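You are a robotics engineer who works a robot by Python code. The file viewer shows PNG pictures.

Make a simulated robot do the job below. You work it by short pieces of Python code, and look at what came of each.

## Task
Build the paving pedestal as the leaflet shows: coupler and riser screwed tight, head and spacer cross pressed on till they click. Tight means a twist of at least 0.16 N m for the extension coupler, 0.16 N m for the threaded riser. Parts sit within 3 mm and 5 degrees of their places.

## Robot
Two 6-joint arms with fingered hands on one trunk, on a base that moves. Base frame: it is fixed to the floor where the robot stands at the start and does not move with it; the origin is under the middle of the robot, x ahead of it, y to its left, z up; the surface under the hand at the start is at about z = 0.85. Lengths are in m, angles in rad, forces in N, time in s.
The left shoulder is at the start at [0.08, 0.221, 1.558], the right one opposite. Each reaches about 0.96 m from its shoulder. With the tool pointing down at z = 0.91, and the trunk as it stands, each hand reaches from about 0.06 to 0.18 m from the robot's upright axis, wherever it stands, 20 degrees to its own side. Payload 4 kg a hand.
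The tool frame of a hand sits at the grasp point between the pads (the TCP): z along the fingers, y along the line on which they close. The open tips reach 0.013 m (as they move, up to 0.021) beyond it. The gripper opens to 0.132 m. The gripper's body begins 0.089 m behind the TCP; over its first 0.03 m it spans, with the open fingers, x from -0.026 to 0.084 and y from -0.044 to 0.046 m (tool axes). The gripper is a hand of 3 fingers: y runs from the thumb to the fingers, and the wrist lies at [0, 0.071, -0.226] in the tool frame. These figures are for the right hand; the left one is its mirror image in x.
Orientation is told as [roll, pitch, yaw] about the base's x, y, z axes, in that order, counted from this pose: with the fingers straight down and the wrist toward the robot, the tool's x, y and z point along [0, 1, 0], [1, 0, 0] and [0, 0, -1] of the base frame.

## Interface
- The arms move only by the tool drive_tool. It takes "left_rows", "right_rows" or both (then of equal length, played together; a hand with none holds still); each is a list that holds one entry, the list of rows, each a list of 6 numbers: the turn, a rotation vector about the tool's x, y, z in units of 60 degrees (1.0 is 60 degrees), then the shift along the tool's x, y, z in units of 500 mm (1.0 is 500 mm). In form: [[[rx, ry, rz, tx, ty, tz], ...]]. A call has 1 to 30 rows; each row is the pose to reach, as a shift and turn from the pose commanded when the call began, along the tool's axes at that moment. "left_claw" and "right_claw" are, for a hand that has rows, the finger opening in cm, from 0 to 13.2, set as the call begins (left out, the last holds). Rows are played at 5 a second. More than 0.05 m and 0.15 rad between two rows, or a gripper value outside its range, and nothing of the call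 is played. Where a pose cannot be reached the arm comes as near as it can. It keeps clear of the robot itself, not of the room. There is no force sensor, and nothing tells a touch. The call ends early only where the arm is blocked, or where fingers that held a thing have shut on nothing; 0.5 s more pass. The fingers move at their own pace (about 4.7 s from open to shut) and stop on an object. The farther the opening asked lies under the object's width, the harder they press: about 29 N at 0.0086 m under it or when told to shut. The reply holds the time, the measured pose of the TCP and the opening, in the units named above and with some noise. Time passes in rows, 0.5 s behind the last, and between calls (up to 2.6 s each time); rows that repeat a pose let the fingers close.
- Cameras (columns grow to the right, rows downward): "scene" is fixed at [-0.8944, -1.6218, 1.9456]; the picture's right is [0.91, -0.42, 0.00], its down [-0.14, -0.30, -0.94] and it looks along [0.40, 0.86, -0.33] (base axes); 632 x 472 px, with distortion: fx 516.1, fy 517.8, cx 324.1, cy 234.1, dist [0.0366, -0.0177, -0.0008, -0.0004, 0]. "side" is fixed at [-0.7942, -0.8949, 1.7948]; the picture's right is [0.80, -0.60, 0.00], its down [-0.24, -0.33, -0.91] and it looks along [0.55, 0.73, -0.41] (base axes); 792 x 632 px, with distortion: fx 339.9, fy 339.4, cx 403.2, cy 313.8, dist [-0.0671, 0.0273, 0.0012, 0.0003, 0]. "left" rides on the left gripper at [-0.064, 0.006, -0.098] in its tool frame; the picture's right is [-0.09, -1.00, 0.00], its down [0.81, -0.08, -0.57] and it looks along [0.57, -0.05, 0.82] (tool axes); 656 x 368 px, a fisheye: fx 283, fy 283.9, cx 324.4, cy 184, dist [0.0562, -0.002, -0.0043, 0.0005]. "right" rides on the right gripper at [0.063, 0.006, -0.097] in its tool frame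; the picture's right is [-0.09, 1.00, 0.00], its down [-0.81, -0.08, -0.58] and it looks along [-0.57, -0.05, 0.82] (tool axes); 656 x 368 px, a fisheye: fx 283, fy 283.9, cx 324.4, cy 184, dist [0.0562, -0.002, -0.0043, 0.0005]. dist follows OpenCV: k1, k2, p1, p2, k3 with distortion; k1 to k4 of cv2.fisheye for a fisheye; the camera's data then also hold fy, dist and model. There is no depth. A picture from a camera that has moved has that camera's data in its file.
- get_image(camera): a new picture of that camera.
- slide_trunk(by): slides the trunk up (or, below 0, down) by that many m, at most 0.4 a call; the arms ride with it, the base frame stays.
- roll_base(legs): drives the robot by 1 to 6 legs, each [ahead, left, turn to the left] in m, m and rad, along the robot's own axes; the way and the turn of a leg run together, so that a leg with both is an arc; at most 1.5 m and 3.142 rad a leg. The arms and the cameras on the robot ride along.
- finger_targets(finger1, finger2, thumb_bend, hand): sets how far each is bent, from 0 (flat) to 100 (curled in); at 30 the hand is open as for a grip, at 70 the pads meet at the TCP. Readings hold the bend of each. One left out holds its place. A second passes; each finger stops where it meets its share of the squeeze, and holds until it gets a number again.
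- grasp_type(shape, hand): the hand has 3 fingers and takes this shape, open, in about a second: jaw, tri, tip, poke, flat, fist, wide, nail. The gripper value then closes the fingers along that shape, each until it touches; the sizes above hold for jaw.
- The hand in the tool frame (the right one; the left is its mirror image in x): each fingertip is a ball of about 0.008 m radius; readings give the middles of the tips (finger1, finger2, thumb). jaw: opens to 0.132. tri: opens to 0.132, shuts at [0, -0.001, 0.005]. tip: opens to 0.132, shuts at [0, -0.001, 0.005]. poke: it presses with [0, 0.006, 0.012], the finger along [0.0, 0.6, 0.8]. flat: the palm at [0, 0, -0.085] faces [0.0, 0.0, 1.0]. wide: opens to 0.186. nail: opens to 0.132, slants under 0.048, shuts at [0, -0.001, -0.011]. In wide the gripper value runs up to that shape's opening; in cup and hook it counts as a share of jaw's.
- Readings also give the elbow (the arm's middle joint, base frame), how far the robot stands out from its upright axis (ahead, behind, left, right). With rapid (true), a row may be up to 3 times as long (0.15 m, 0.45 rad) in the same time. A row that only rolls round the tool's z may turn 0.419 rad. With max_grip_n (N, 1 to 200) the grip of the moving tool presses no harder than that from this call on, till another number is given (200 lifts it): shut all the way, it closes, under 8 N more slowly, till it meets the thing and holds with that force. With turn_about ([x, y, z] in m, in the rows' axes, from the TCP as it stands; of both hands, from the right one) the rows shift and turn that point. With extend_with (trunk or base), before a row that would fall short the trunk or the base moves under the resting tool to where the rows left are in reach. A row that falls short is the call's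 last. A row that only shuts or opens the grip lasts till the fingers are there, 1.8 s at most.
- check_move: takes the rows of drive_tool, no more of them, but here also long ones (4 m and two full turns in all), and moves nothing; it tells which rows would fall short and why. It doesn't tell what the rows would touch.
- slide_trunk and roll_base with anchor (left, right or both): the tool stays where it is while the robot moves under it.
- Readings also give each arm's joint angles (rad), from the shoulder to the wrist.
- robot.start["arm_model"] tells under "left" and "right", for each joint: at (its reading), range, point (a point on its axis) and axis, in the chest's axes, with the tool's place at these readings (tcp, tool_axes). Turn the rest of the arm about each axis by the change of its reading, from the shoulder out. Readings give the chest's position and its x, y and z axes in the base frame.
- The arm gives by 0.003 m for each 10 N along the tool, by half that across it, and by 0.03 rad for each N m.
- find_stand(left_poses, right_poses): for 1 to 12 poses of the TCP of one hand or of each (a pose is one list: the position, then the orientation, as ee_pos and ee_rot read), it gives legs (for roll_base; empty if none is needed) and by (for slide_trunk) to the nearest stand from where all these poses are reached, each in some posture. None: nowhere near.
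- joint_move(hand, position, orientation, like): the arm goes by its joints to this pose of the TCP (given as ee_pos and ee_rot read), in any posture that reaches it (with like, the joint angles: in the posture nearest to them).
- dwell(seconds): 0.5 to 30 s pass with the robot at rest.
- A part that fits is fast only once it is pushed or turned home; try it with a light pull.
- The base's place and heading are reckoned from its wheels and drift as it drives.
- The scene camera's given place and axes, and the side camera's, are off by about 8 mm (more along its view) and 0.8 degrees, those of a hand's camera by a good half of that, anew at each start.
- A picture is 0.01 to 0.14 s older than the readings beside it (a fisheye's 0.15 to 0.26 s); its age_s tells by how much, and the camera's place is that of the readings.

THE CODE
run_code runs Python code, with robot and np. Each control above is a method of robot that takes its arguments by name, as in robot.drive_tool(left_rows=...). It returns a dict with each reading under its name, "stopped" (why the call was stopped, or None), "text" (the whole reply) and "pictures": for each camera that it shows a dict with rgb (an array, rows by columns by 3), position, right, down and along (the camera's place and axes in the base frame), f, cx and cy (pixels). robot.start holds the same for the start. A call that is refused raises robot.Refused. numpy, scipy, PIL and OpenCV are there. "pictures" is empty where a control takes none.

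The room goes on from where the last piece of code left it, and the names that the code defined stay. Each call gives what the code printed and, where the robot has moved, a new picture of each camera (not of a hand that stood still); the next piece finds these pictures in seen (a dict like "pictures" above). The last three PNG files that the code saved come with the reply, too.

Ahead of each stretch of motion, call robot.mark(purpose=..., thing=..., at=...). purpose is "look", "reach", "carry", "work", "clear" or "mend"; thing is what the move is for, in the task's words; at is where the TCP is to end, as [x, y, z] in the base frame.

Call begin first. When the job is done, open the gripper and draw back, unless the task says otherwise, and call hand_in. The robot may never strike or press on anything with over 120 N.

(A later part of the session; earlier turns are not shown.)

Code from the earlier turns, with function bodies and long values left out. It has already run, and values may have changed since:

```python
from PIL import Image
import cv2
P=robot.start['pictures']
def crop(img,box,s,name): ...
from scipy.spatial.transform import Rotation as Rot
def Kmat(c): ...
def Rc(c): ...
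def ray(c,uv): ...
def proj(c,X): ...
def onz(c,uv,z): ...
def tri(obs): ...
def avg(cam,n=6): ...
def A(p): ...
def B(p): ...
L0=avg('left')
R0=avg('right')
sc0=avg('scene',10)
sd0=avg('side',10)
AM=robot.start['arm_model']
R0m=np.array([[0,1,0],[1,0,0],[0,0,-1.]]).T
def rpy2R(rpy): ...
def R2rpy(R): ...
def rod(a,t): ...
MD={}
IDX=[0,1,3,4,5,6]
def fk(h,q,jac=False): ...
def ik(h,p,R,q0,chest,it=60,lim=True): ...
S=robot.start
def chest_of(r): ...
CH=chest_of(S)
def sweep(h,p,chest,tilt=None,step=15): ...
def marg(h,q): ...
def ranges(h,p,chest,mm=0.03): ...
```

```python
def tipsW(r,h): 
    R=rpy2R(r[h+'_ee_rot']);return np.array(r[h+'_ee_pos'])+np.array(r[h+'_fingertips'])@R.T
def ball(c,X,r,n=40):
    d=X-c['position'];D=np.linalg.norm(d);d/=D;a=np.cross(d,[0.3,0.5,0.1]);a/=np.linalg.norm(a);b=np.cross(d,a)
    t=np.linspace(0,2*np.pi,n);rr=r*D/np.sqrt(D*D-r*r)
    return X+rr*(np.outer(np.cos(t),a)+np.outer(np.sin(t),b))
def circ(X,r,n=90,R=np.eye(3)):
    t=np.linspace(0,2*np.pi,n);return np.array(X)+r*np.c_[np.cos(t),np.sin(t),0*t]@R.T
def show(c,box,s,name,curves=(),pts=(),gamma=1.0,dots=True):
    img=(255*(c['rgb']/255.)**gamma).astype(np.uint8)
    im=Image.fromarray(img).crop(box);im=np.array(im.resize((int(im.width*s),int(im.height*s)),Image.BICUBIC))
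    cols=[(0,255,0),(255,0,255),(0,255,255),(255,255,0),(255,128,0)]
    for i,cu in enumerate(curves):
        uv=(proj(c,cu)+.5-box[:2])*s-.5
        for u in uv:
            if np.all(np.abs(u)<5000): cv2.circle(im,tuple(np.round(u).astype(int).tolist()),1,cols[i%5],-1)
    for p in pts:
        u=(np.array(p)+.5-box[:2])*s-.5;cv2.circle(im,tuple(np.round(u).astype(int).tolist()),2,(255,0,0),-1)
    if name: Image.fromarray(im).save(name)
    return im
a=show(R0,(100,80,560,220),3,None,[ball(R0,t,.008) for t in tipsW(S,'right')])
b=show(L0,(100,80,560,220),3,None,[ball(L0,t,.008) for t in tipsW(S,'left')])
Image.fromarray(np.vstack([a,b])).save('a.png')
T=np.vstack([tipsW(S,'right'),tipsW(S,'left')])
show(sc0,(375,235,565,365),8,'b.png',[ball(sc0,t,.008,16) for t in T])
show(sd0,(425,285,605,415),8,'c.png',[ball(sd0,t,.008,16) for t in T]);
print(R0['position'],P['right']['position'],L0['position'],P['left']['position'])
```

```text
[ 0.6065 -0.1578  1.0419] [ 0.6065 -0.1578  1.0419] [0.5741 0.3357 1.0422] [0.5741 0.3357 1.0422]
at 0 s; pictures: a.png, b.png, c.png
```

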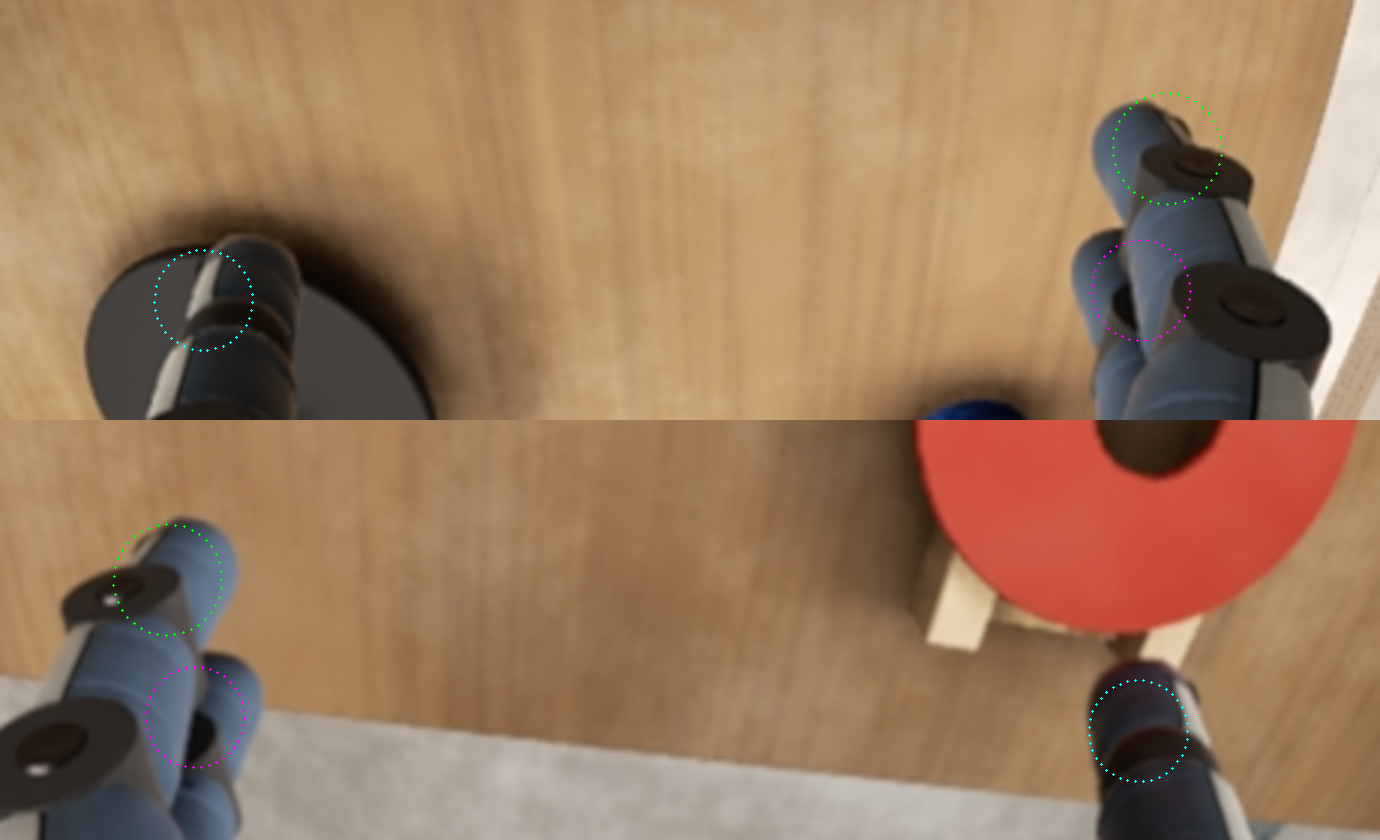

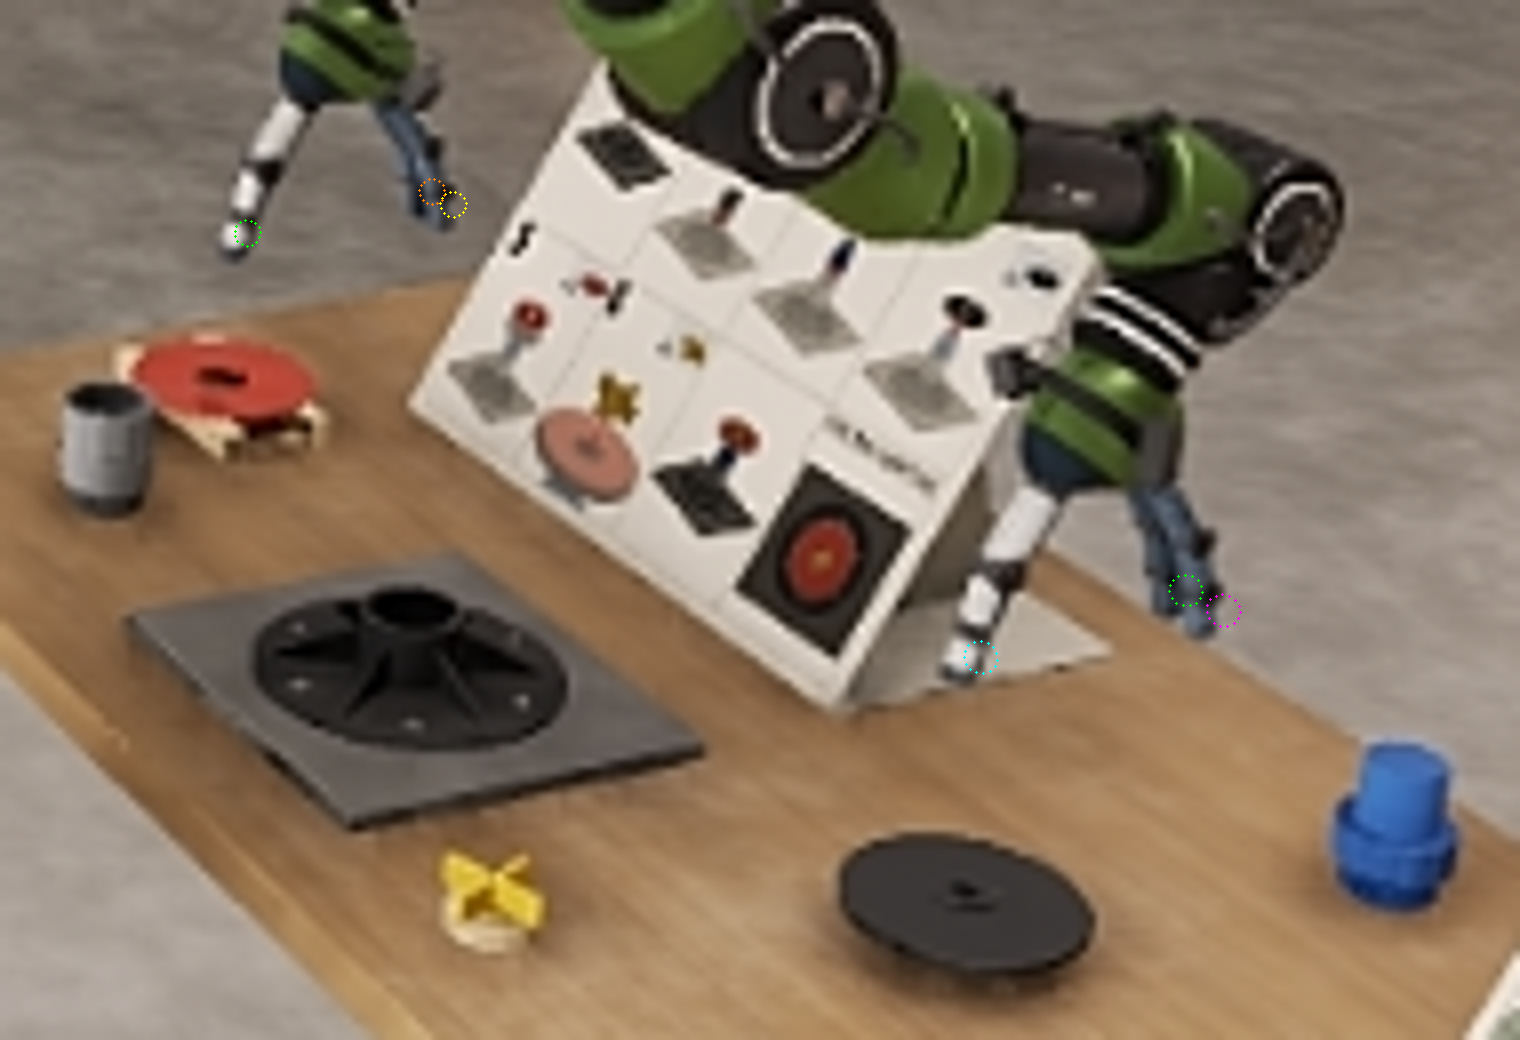

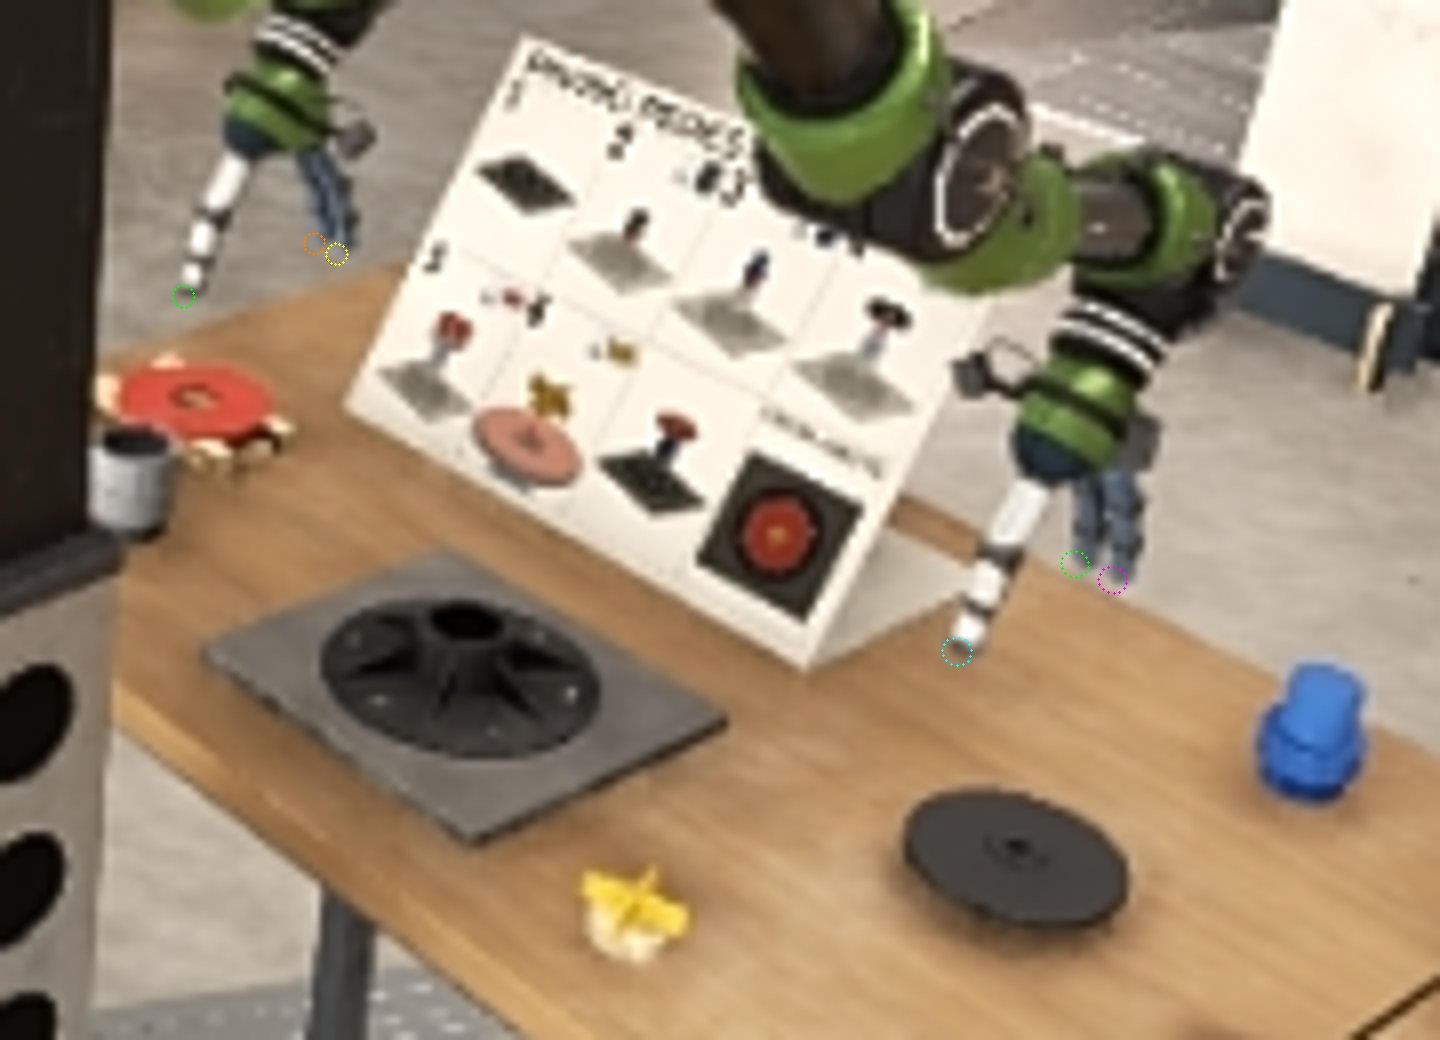

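```python
from scipy.ndimage import map_coordinates, gaussian_filter
V={}   # name -> value
PR={}  # name -> (mean, sigma)
def var(n,v,s): V[n]=np.array(v,float);PR[n]=(np.array(v,float),np.array(s,float)*np.ones(len(v)))
for n in['scene','side']:var('cam_'+n,[0]*6,[.008,.008,.016,.01,.01,.01])
for n in['left','right']:var('cam_'+n,[0]*6,[.004,.004,.007,.006,.006,.006])
PIC={};OBS={}
def addpic(n,c,cam,r):
    PIC[n]=dict(c=c,cam=cam,r=r)
    if cam in('left','right'):var('pn_'+n,[0]*6,[.0006]*3+[.002]*3)
def corr(c,cam,v=None):
    v=v or V;d=v['cam_'+cam];R=Rc(c);o=dict(c);o['position']=c['position']+d[:3]@R
    R=Rot.from_rotvec(d[3:]).as_matrix()@R;o['right'],o['down'],o['along']=R;return o
def cam(n,v=None,noise=True):
    v=v or V;p=PIC[n];o=corr(p['c'],p['cam'],v)
    if noise and 'pn_'+n in v:
        d=v['pn_'+n];M=Rot.from_rotvec(d[3:]).as_matrix();t=np.array(p['r'][p['cam']+'_ee_pos'])
        o['position']=t+d[:3]+M@(o['position']-t)
        for k in('right','down','along'):o[k]=M@o[k]
    return o
def cvars(n): return ['cam_'+PIC[n]['cam']]+(['pn_'+n] if 'pn_'+n in V else [])
def o_known(key,n,X,uv,s=.5): OBS[key]=(cvars(n),lambda v:((proj(cam(n,v),X)-uv)/s).ravel())
def o_pt(n,name,uv,s=.5): OBS[(n,name)]=(cvars(n)+[name],lambda v:((proj(cam(n,v),v[name][:3])-uv)/s).ravel())
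def circ_res(c,uv,X,r):
    Q=onz(c,uv,X[2]);d=Q-X;rr=np.linalg.norm(d,axis=1);u=d/rr[:,None];N=X+u*r
    a=proj(c,N);t=proj(c,N+1e-4*np.c_[-u[:,1],u[:,0],u[:,2]])-a;t/=np.linalg.norm(t,axis=1,keepdims=True)
    e=uv-a;return e[:,0]*t[:,1]-e[:,1]*t[:,0]
def o_circ(n,xy,zr,uv,s=.5):
    uv=np.array(uv,float);w=s*max(1,np.sqrt(len(uv)/8))
    OBS[(n,xy,zr)]=(cvars(n)+[xy,zr],lambda v:circ_res(cam(n,v),uv,np.r_[v[xy],v[zr][0]],v[zr][1])/w)
def o_ball(key,n,X,uv,s=1.):
    uv=np.array(uv,float);w=s*max(1,np.sqrt(len(uv)/3))
    def f(v):
        c=cam(n,v,False);d=ray(c,uv);q=X-c['position'];D=np.linalg.norm(q)
        return (np.linalg.norm(np.cross(d,q),axis=1)-v['rb'][0])/D*283/w
    OBS[key]=(['cam_'+PIC[n]['cam'],'rb'],f)
var('rb',[.008],[.0004])
def solve(it=8,verbose=True):
    global COV
    names=list(V);off=dict(zip(names,np.cumsum([0]+[len(V[n]) for n in names])));N=sum(len(V[n]) for n in names)
    for k in range(it):
        H=np.zeros((N,N));g=np.zeros(N)
        for n in names:
            i=np.arange(len(V[n]))+off[n];H[i,i]+=1/PR[n][1]**2;g[i]+=(V[n]-PR[n][0])/PR[n][1]**2
        for key,(vs,f) in OBS.items():
            r0=f(V);J=[];ii=[]
            for n in vs:
                for j in range(len(V[n])):
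                    V[n][j]+=1e-6;J.append((f(V)-r0)/1e-6);V[n][j]-=1e-6;ii.append(off[n]+j)
            J=np.array(J).T;w=1/np.maximum(1,np.abs(r0)/1.5) if k>1 else np.ones(len(r0))
            H[np.ix_(ii,ii)]+=J.T@(J*w[:,None]);g[ii]+=J.T@(r0*w)
        dx=-np.linalg.solve(H,g)
        for n in names:V[n]+=dx[off[n]:off[n]+len(V[n])]
    C=np.sqrt(np.diag(np.linalg.inv(H)));COV={n:C[off[n]:off[n]+len(V[n])] for n in names}
    if verbose:
        for key,(vs,f) in OBS.items():
            r0=f(V)
            if np.sum(r0**2)>6:print('res',key,len(r0),np.sum(r0**2).round(1))
def rep(*ns):
    for n in ns:print(n,V[n].round(4),'+-',(COV[n]*1000).round(1))
def snap(c,curve,w=3,thr=6,mask=None,sig=.6):
    uv=proj(c,curve);t=np.gradient(uv,axis=0);t/=np.linalg.norm(t,axis=1,keepdims=True);nn=np.c_[t[:,1],-t[:,0]]
    im=[gaussian_filter(c['rgb'][:,:,k].astype(float),sig) for k in range(3)];s=np.arange(-w,w+.01,.1);out=[];H,W=im[0].shape
    for p,n in zip(uv,nn):
        if not(2<p[0]<W-3 and 2<p[1]<H-3) or (mask and not mask(*p)):continue
        q=p+s[:,None]*n
        g=np.sqrt(sum((map_coordinates(i,(q+.5*n)[:,::-1].T,order=1,mode='nearest')-map_coordinates(i,(q-.5*n)[:,::-1].T,order=1,mode='nearest'))**2 for i in im))
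        g=gaussian_filter(g,4);k=g.argmax()
        if 0<k<len(s)-1 and g[k]>thr:out.append(q[k])
    return np.array(out)
def U(box,s,pts): return np.array(pts,float).reshape(-1,2)/s+np.array(box[:2])-.5
addpic('sc0',sc0,'scene',S);addpic('sd0',sd0,'side',S);addpic('L0',L0,'left',S);addpic('R0',R0,'right',S)
a=lambda p:U((375,235),8,p);b=lambda p:U((425,285),8,p)
o_known('t0sc','sc0',T,a([(1165,602),(1201,622),(961,670),(440,215),(420,202),(235,246)]))
o_known('t0sd','sd0',T,b([(1085,553),(1122,568),(966,640),(346,240),(323,230),(192,285)]))
for n,p,q in [('pL',(125,618),(203,652)),('pN',(352,820),(474,834)),('pR',(706,746),(729,717)),('pF',(452,551),(446,548)),('s1',(301,627),(379,638)),('s2',(301,684),(381,699)),('s3',(413,724),(492,732)),('s4',(522,701),(571,692)),('s5',(513,637),(548,634)),('lBL',(409,406),(346,403)),('lBR',(836,713),(805,669)),('hh',(964,889),(1016,846)),('xc',(492,877),(638,890))]:
    var(n,tri([(sc0,a(p)[0]),(sd0,b(q)[0])])[0],.1);o_pt('sc0',n,a(p),.4);o_pt('sd0',n,b(q),.4)
o_pt('R0','xc',U((0,0),2.2,(22,345)),1.5);o_pt('R0','pR',U((0,0),2.2,(255,10)),1.5)
var('red',[.44,.33],.1);var('red_o',[.88,.055],.1);var('red_i',[.88,.015],.1)
o_circ('L0','red','red_o',U((0,0),2.2,[(891,170),(915,62),(965,3),(1165,3),(1220,130),(1180,252),(1100,317),(1030,332),(950,302)]),1.5)
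o_circ('sc0','red','red_o',a([(131,372),(220,338),(319,385),(235,418)]),1);o_circ('sd0','red','red_o',b([(117,395),(195,364),(277,405),(205,438)]),1)
var('head',[.435,-.32],.1);var('head_o',[.885,.055],.1)
o_circ('R0','head','head_o',U((0,0),2.2,[(283,430),(310,378),(360,358),(470,400),(538,490),(510,557),(460,574),(300,490)]),1.5)
o_circ('sc0','head','head_o',a([(840,885),(940,832),(1094,912),(1040,855),(990,963)]),1);o_circ('sd0','head','head_o',b([(904,838),(990,789),(1129,872),(1080,812),(1040,920)]),1)
solve();rep('cam_scene','cam_side','cam_left','cam_right','red','red_o','head','head_o','pL','pN','pR','pF','lBL','lBR')
def CC(xy,zr,n=90): return circ(np.r_[V[xy],V[zr][0]],V[zr][1],n)
a_=show(R0,(150,140,220,200),10,None,gamma=.7);b_=show(R0,(440,105,510,205),10,None,gamma=.7)
c_=show(L0,(130,105,200,205),10,None,gamma=.7);d_=show(L0,(450,140,520,200),10,None,gamma=.7)
def hcat(ims,name):
    H=max(i.shape[0] for i in ims);Image.fromarray(np.hstack([np.pad(i,((0,H-i.shape[0]),(0,0),(0,0))) for i in ims])).save(name)
hcat([a_,b_],'a.png');hcat([c_,d_],'b.png')
hcat([show(R0,(385,200,475,310),8,None,gamma=.7),show(R0,(0,115,50,185),12,None,gamma=.7)],'c.png')
```

```text
cam_scene [ 0.0053 -0.0006 -0.0096 -0.0024 -0.0007  0.0016] +- [6.7 6.6 6.9 2.4 2.5 3.7]
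cam_side [-0.0038  0.0016  0.0011  0.0049  0.0015  0.0033] +- [6.4 6.4 5.7 3.1 3.2 3.7]
cam_left [-0.0001  0.0003 -0.0013  0.     -0.0002 -0.0001] +- [3.6 2.9 6.1 5.8 5.9 5.9]
cam_right [-0.0009  0.0019 -0.0115  0.0004  0.0032  0.0009] +- [3.1 3.2 2.7 5.6 5.4 5.7]
red [0.4647 0.3583] +- [3.5 4.2]
red_o [0.8709 0.0578] +- [3.6 1.5]
head [ 0.4587 -0.3064] +- [2.9 2.8]
head_o [0.8713 0.0596] +- [2.5 0.9]
pL [0.2418 0.1167 0.8664] +- [ 8.2 10.2  7.7]
pN [ 0.2424 -0.1035  0.8576] +- [6.6 6.9 6.2]
pR [ 0.4568 -0.1175  0.8571] +- [2.8 2.6 2.4]
pF [0.461  0.1138 0.8639] +- [8.5 8.9 6.6]
lBL [0.5725 0.3108 0.8525] +- [10.9 12.2  8. ]
lBR [ 0.5556 -0.1044  0.8468] +- [7.3 6.1 5.4]
at 0 s; pictures: a.png, b.png, c.png
```

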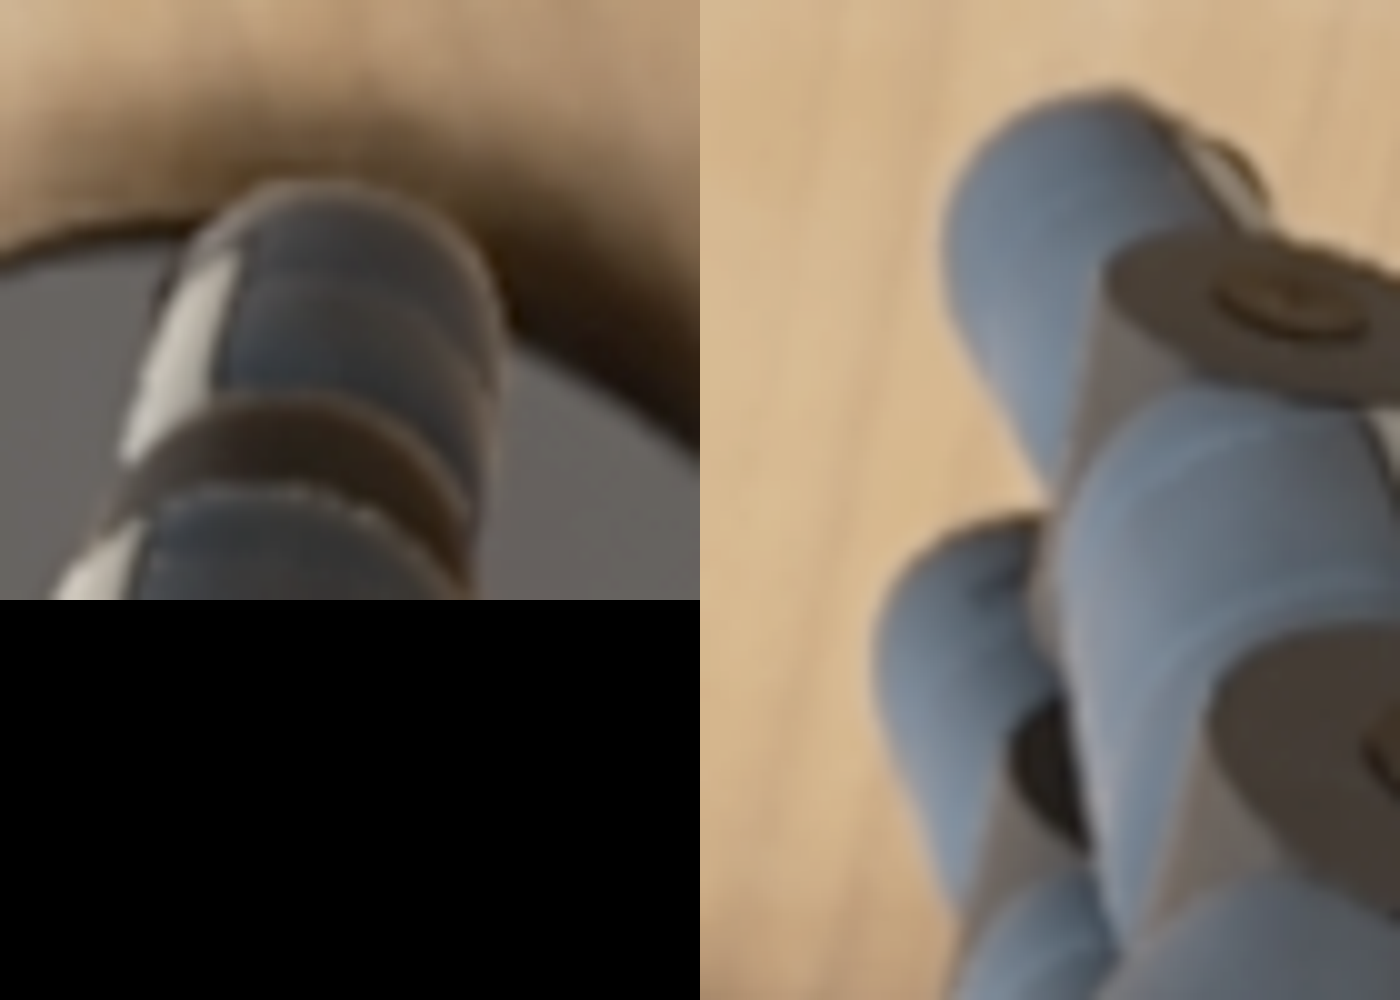

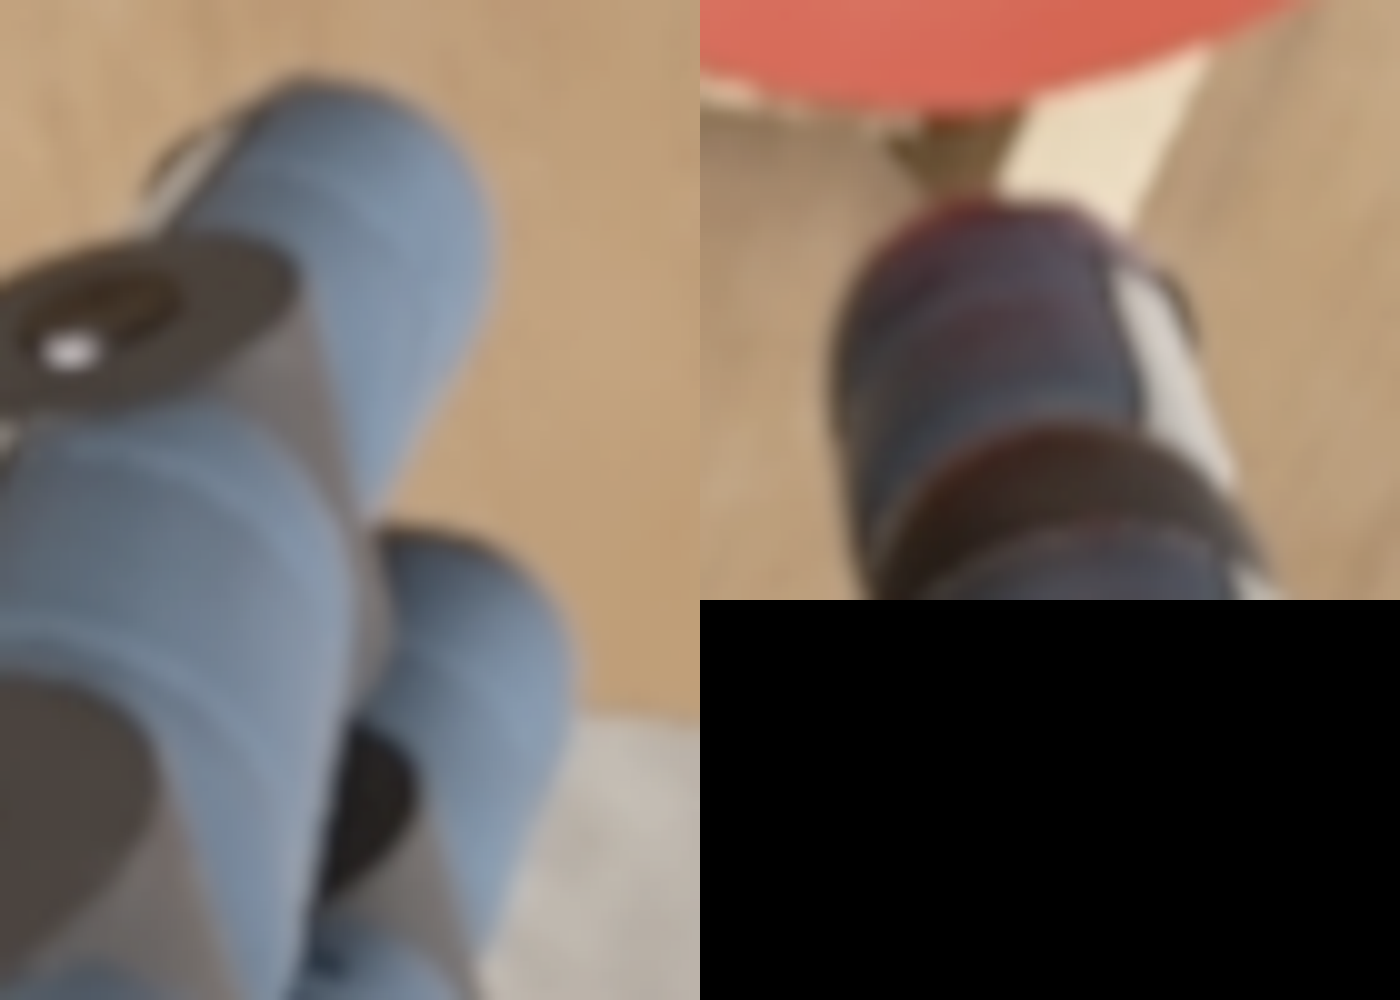

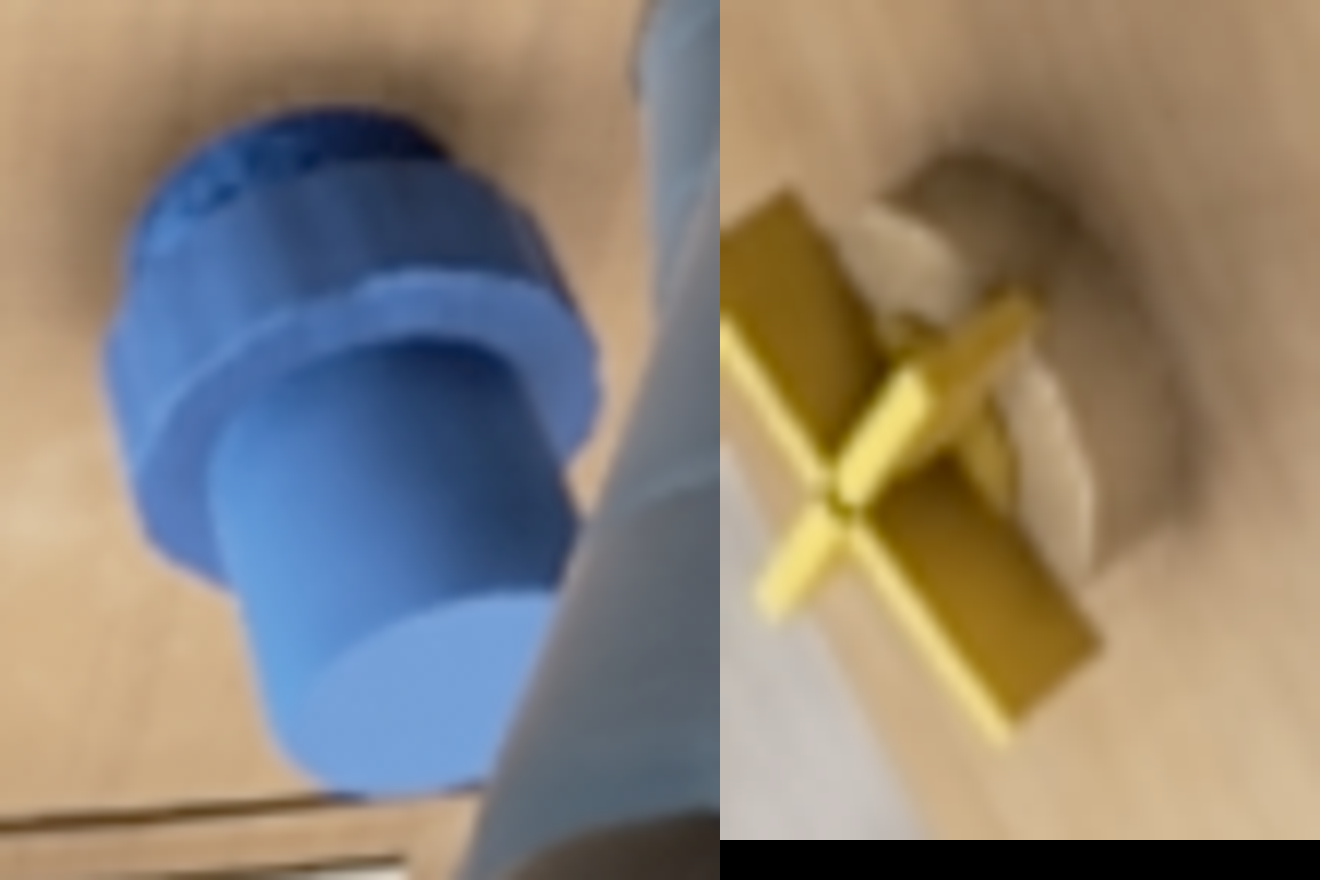

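```python
def toolW(r,h,p): return np.array(r[h+'_ee_pos'])+np.array(p)@rpy2R(r[h+'_ee_rot']).T
tn=np.array([[.0122,.074,.005],[-.0122,.074,.005],[0,-.075,.0042]])
tr=toolW(S,'right',tn);tl=toolW(S,'left',tn*[-1,1,1])
o_ball('bR0t','R0',tr[2],U((150,140),10,[(350,183),(420,205),(480,260),(505,330)]))
o_ball('bR01','R0',tr[0],U((440-70,105),10,[(1050,100),(990,140),(950,200),(942,270)]))
o_ball('bR02','R0',tr[1],U((440-70,105),10,[(980,518),(920,550),(880,610),(873,680)]))
o_ball('bL0t','L0',tl[2],U((450-70,140),10,[(970,198),(900,228),(850,290),(829,370)]))
o_ball('bL01','L0',tl[0],U((130,105),10,[(380,85),(445,125),(485,190),(495,260)]))
o_ball('bL02','L0',tl[1],U((130,105),10,[(470,533),(530,570),(568,630),(577,690)]))
OBS['flat']=(['pL','pN','pR','pF'],lambda v:np.diff([v[n][2] for n in['pL','pN','pR','pF']])/.0003)
sn=['s1','s2','s3','s4','s5']
var('ped',[.35,0],.1);var('ped_s',[.862,.06],.1)
OBS['screws']=(sn+['ped','ped_s'],lambda v:np.r_[[v[n][2]-v['ped_s'][0] for n in sn],[np.linalg.norm(v[n][:2]-v['ped'])-v['ped_s'][1] for n in sn]]/.0003)
OBS['ctr']=(['pL','pN','pR','pF','ped'],lambda v:np.r_[(v['pL']+v['pR'])[:2]/2-v['ped'],(v['pN']+v['pF'])[:2]/2-v['ped']]/.0003)
var('ped_d',[.86,.08],.1);var('ped_i',[.9,.022],.1)
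o_circ('sc0','ped','ped_d',a([(253,660),(568,680),(300,607),(520,622),(420,745)]),1);o_circ('sd0','ped','ped_d',b([(321,665),(600,688),(370,610),(550,625),(470,755)]),1)
o_circ('sc0','ped','ped_i',a([(370,604),(455,607),(412,589),(412,622)]),.6);o_circ('sd0','ped','ped_i',b([(431,619),(500,622),(465,603),(465,638)]),.6)
var('cpl',[.33,.28],.1);var('cpl_t',[.92,.028],.1);var('cpl_b',[.85,.022],[.002,.1])
o_circ('sc0','cpl','cpl_t',a([(60,399),(148,399),(104,381),(104,418)]),.7);o_circ('sd0','cpl','cpl_t',b([(96,440),(173,440),(134,424),(134,458)]),.7)
o_circ('sc0','cpl','cpl_b',a([(75,508),(108,517),(138,509)]),.7);o_circ('sd0','cpl','cpl_b',b([(132,542),(158,533)]),.7)
o_circ('L0','cpl','cpl_b',U((0,0),2.2,[(1332,35),(1338,70),(1358,93)]),1.5)
var('ris',[.66,-.36],.1);var('ris_t',[.93,.018],.1);var('ris_b',[.85,.022],[.002,.1]);var('ris_c',[.89,.028],.1);var('ris_cb',[.87,.028],.1);var('ris_n',[.89,.018],.1)
rr=lambda p:U((385,200),8,p)
o_circ('R0','ris','ris_t',rr([(540,590),(450,598),(360,640),(300,720),(325,783),(400,797)]),1)
o_circ('R0','ris','ris_b',rr([(135,235),(190,160),(260,118),(340,105),(420,128)]),1)
o_circ('R0','ris','ris_c',rr([(140,510),(165,425),(260,335),(430,270),(540,288),(597,370),(190,575)]),1.5)
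o_circ('R0','ris','ris_cb',rr([(105,350),(260,185),(350,160),(450,160)]),1.5)
o_circ('R0','ris','ris_n',rr([(212,465),(280,375),(400,338),(490,348)]),1.5)
OBS['riseq']=(['ris_t','ris_n','ris_c','ris_cb','ris_b','cpl_b'],lambda v:np.array([v['ris_t'][1]-v['ris_n'][1],v['ris_c'][0]-v['ris_n'][0],v['ris_c'][1]-v['ris_cb'][1],v['ris_b'][0]-v['cpl_b'][0]])/.0002)
o_circ('sc0','ris','ris_t',a([(1362,758),(1405,742),(1449,763)]),.7);o_circ('sd0','ris','ris_t',b([(1290,680),(1326,663),(1364,688)]),.7)
o_circ('sc0','ris','ris_b',a([(1350,896),(1395,910),(1432,898)]),.7);o_circ('sd0','ris','ris_b',b([(1270,788),(1310,803),(1345,790)]),.7)
solve()
for n,mk in [('sc0',None),('sd0',None),('L0',None)]:
    o_circ(n,'red','red_o',snap(cam(n),CC('red','red_o'),2 if n!='L0' else 4),.5)
V['red_i'][:]=[V['red_o'][0],.0155]
o_circ('L0','red','red_i',snap(cam('L0'),CC('red','red_i'),5),.7)
solve();rep('cam_scene','cam_side','cam_left','cam_right','rb',*[n for n in V if n[:3] in('red','hea','ped','cpl','ris')],'xc','hh','pR','pL')
cur=[CC(n[:n.index('_')],n) for n in V if n[:4] in('red_','ped_','cpl_','ris_') or n[:5]=='head_']
show(cam('sc0'),(375,265,565,365),8,'a.png',cur);show(cam('sd0'),(425,315,605,415),8,'b.png',cur);show(cam('R0'),(100,100,560,320),3,'c.png',cur);
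```

```text
res ('sd0', 's1') 2 40.3
res ('sd0', 's5') 2 6.0
res ('sd0', 's1') 2 41.2
res ('sd0', 's5') 2 6.2
res ('L0', 'red', 'red_o') 71 17.4
cam_scene [ 0.004  -0.0034 -0.0134 -0.0013 -0.0007  0.0026] +- [6.4 6.  5.8 2.2 2.4 2.9]
cam_side [-0.0025 -0.0004 -0.0009  0.0055  0.0026  0.0027] +- [5.8 5.9 4.6 2.8 3.  3. ]
cam_left [-0.0012  0.002  -0.0024  0.0038  0.0012 -0.0036] +- [0.9 0.7 0.8 4.9 5.1 3.3]
cam_right [-0.0027  0.0027 -0.0124 -0.0013  0.0014  0.0042] +- [0.9 0.8 0.8 5.1 4.6 3.4]
rb [0.0083] +- [0.3]
red [0.4624 0.3615] +- [1. 1.]
red_o [0.8688 0.0589] +- [1.2 0.5]
red_i [0.8688 0.0172] +- [1.3 0.2]
head [ 0.4575 -0.3064] +- [1.5 1.6]
head_o [0.8724 0.0595] +- [1.5 0.7]
ped [0.3528 0.0049] +- [1.5 1.7]
ped_s [0.8699 0.067 ] +- [1.5 0.9]
ped_d [0.8666 0.085 ] +- [2.6 1.9]
ped_i [0.9038 0.0215] +- [1.9 1.3]
cpl [0.325  0.2774] +- [2.1 2. ]
cpl_t [0.9174 0.026 ] +- [2.4 1.7]
cpl_b [0.8504 0.0213] +- [1.1 1.7]
ris [ 0.6853 -0.3595] +- [1.  1.3]
ris_t [0.9223 0.0189] +- [1.1 0.5]
ris_b [0.8504 0.0222] +- [1.1 1. ]
ris_c [0.8862 0.0284] +- [1.4 0.7]
ris_cb [0.8666 0.0285] +- [1.9 0.7]
ris_n [0.8862 0.0189] +- [1.4 0.5]
xc [ 0.252  -0.2073  0.8788] +- [2.2 1.8 1.7]
hh [ 0.4564 -0.308   0.8766] +- [5.7 4.3 4.5]
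pR [ 0.4557 -0.1181  0.8596] +- [1.3 1.2 1.3]
pL [0.2498 0.1278 0.8596] +- [2.6 3.  1.4]
at 0 s; pictures: a.png, b.png, c.png
```

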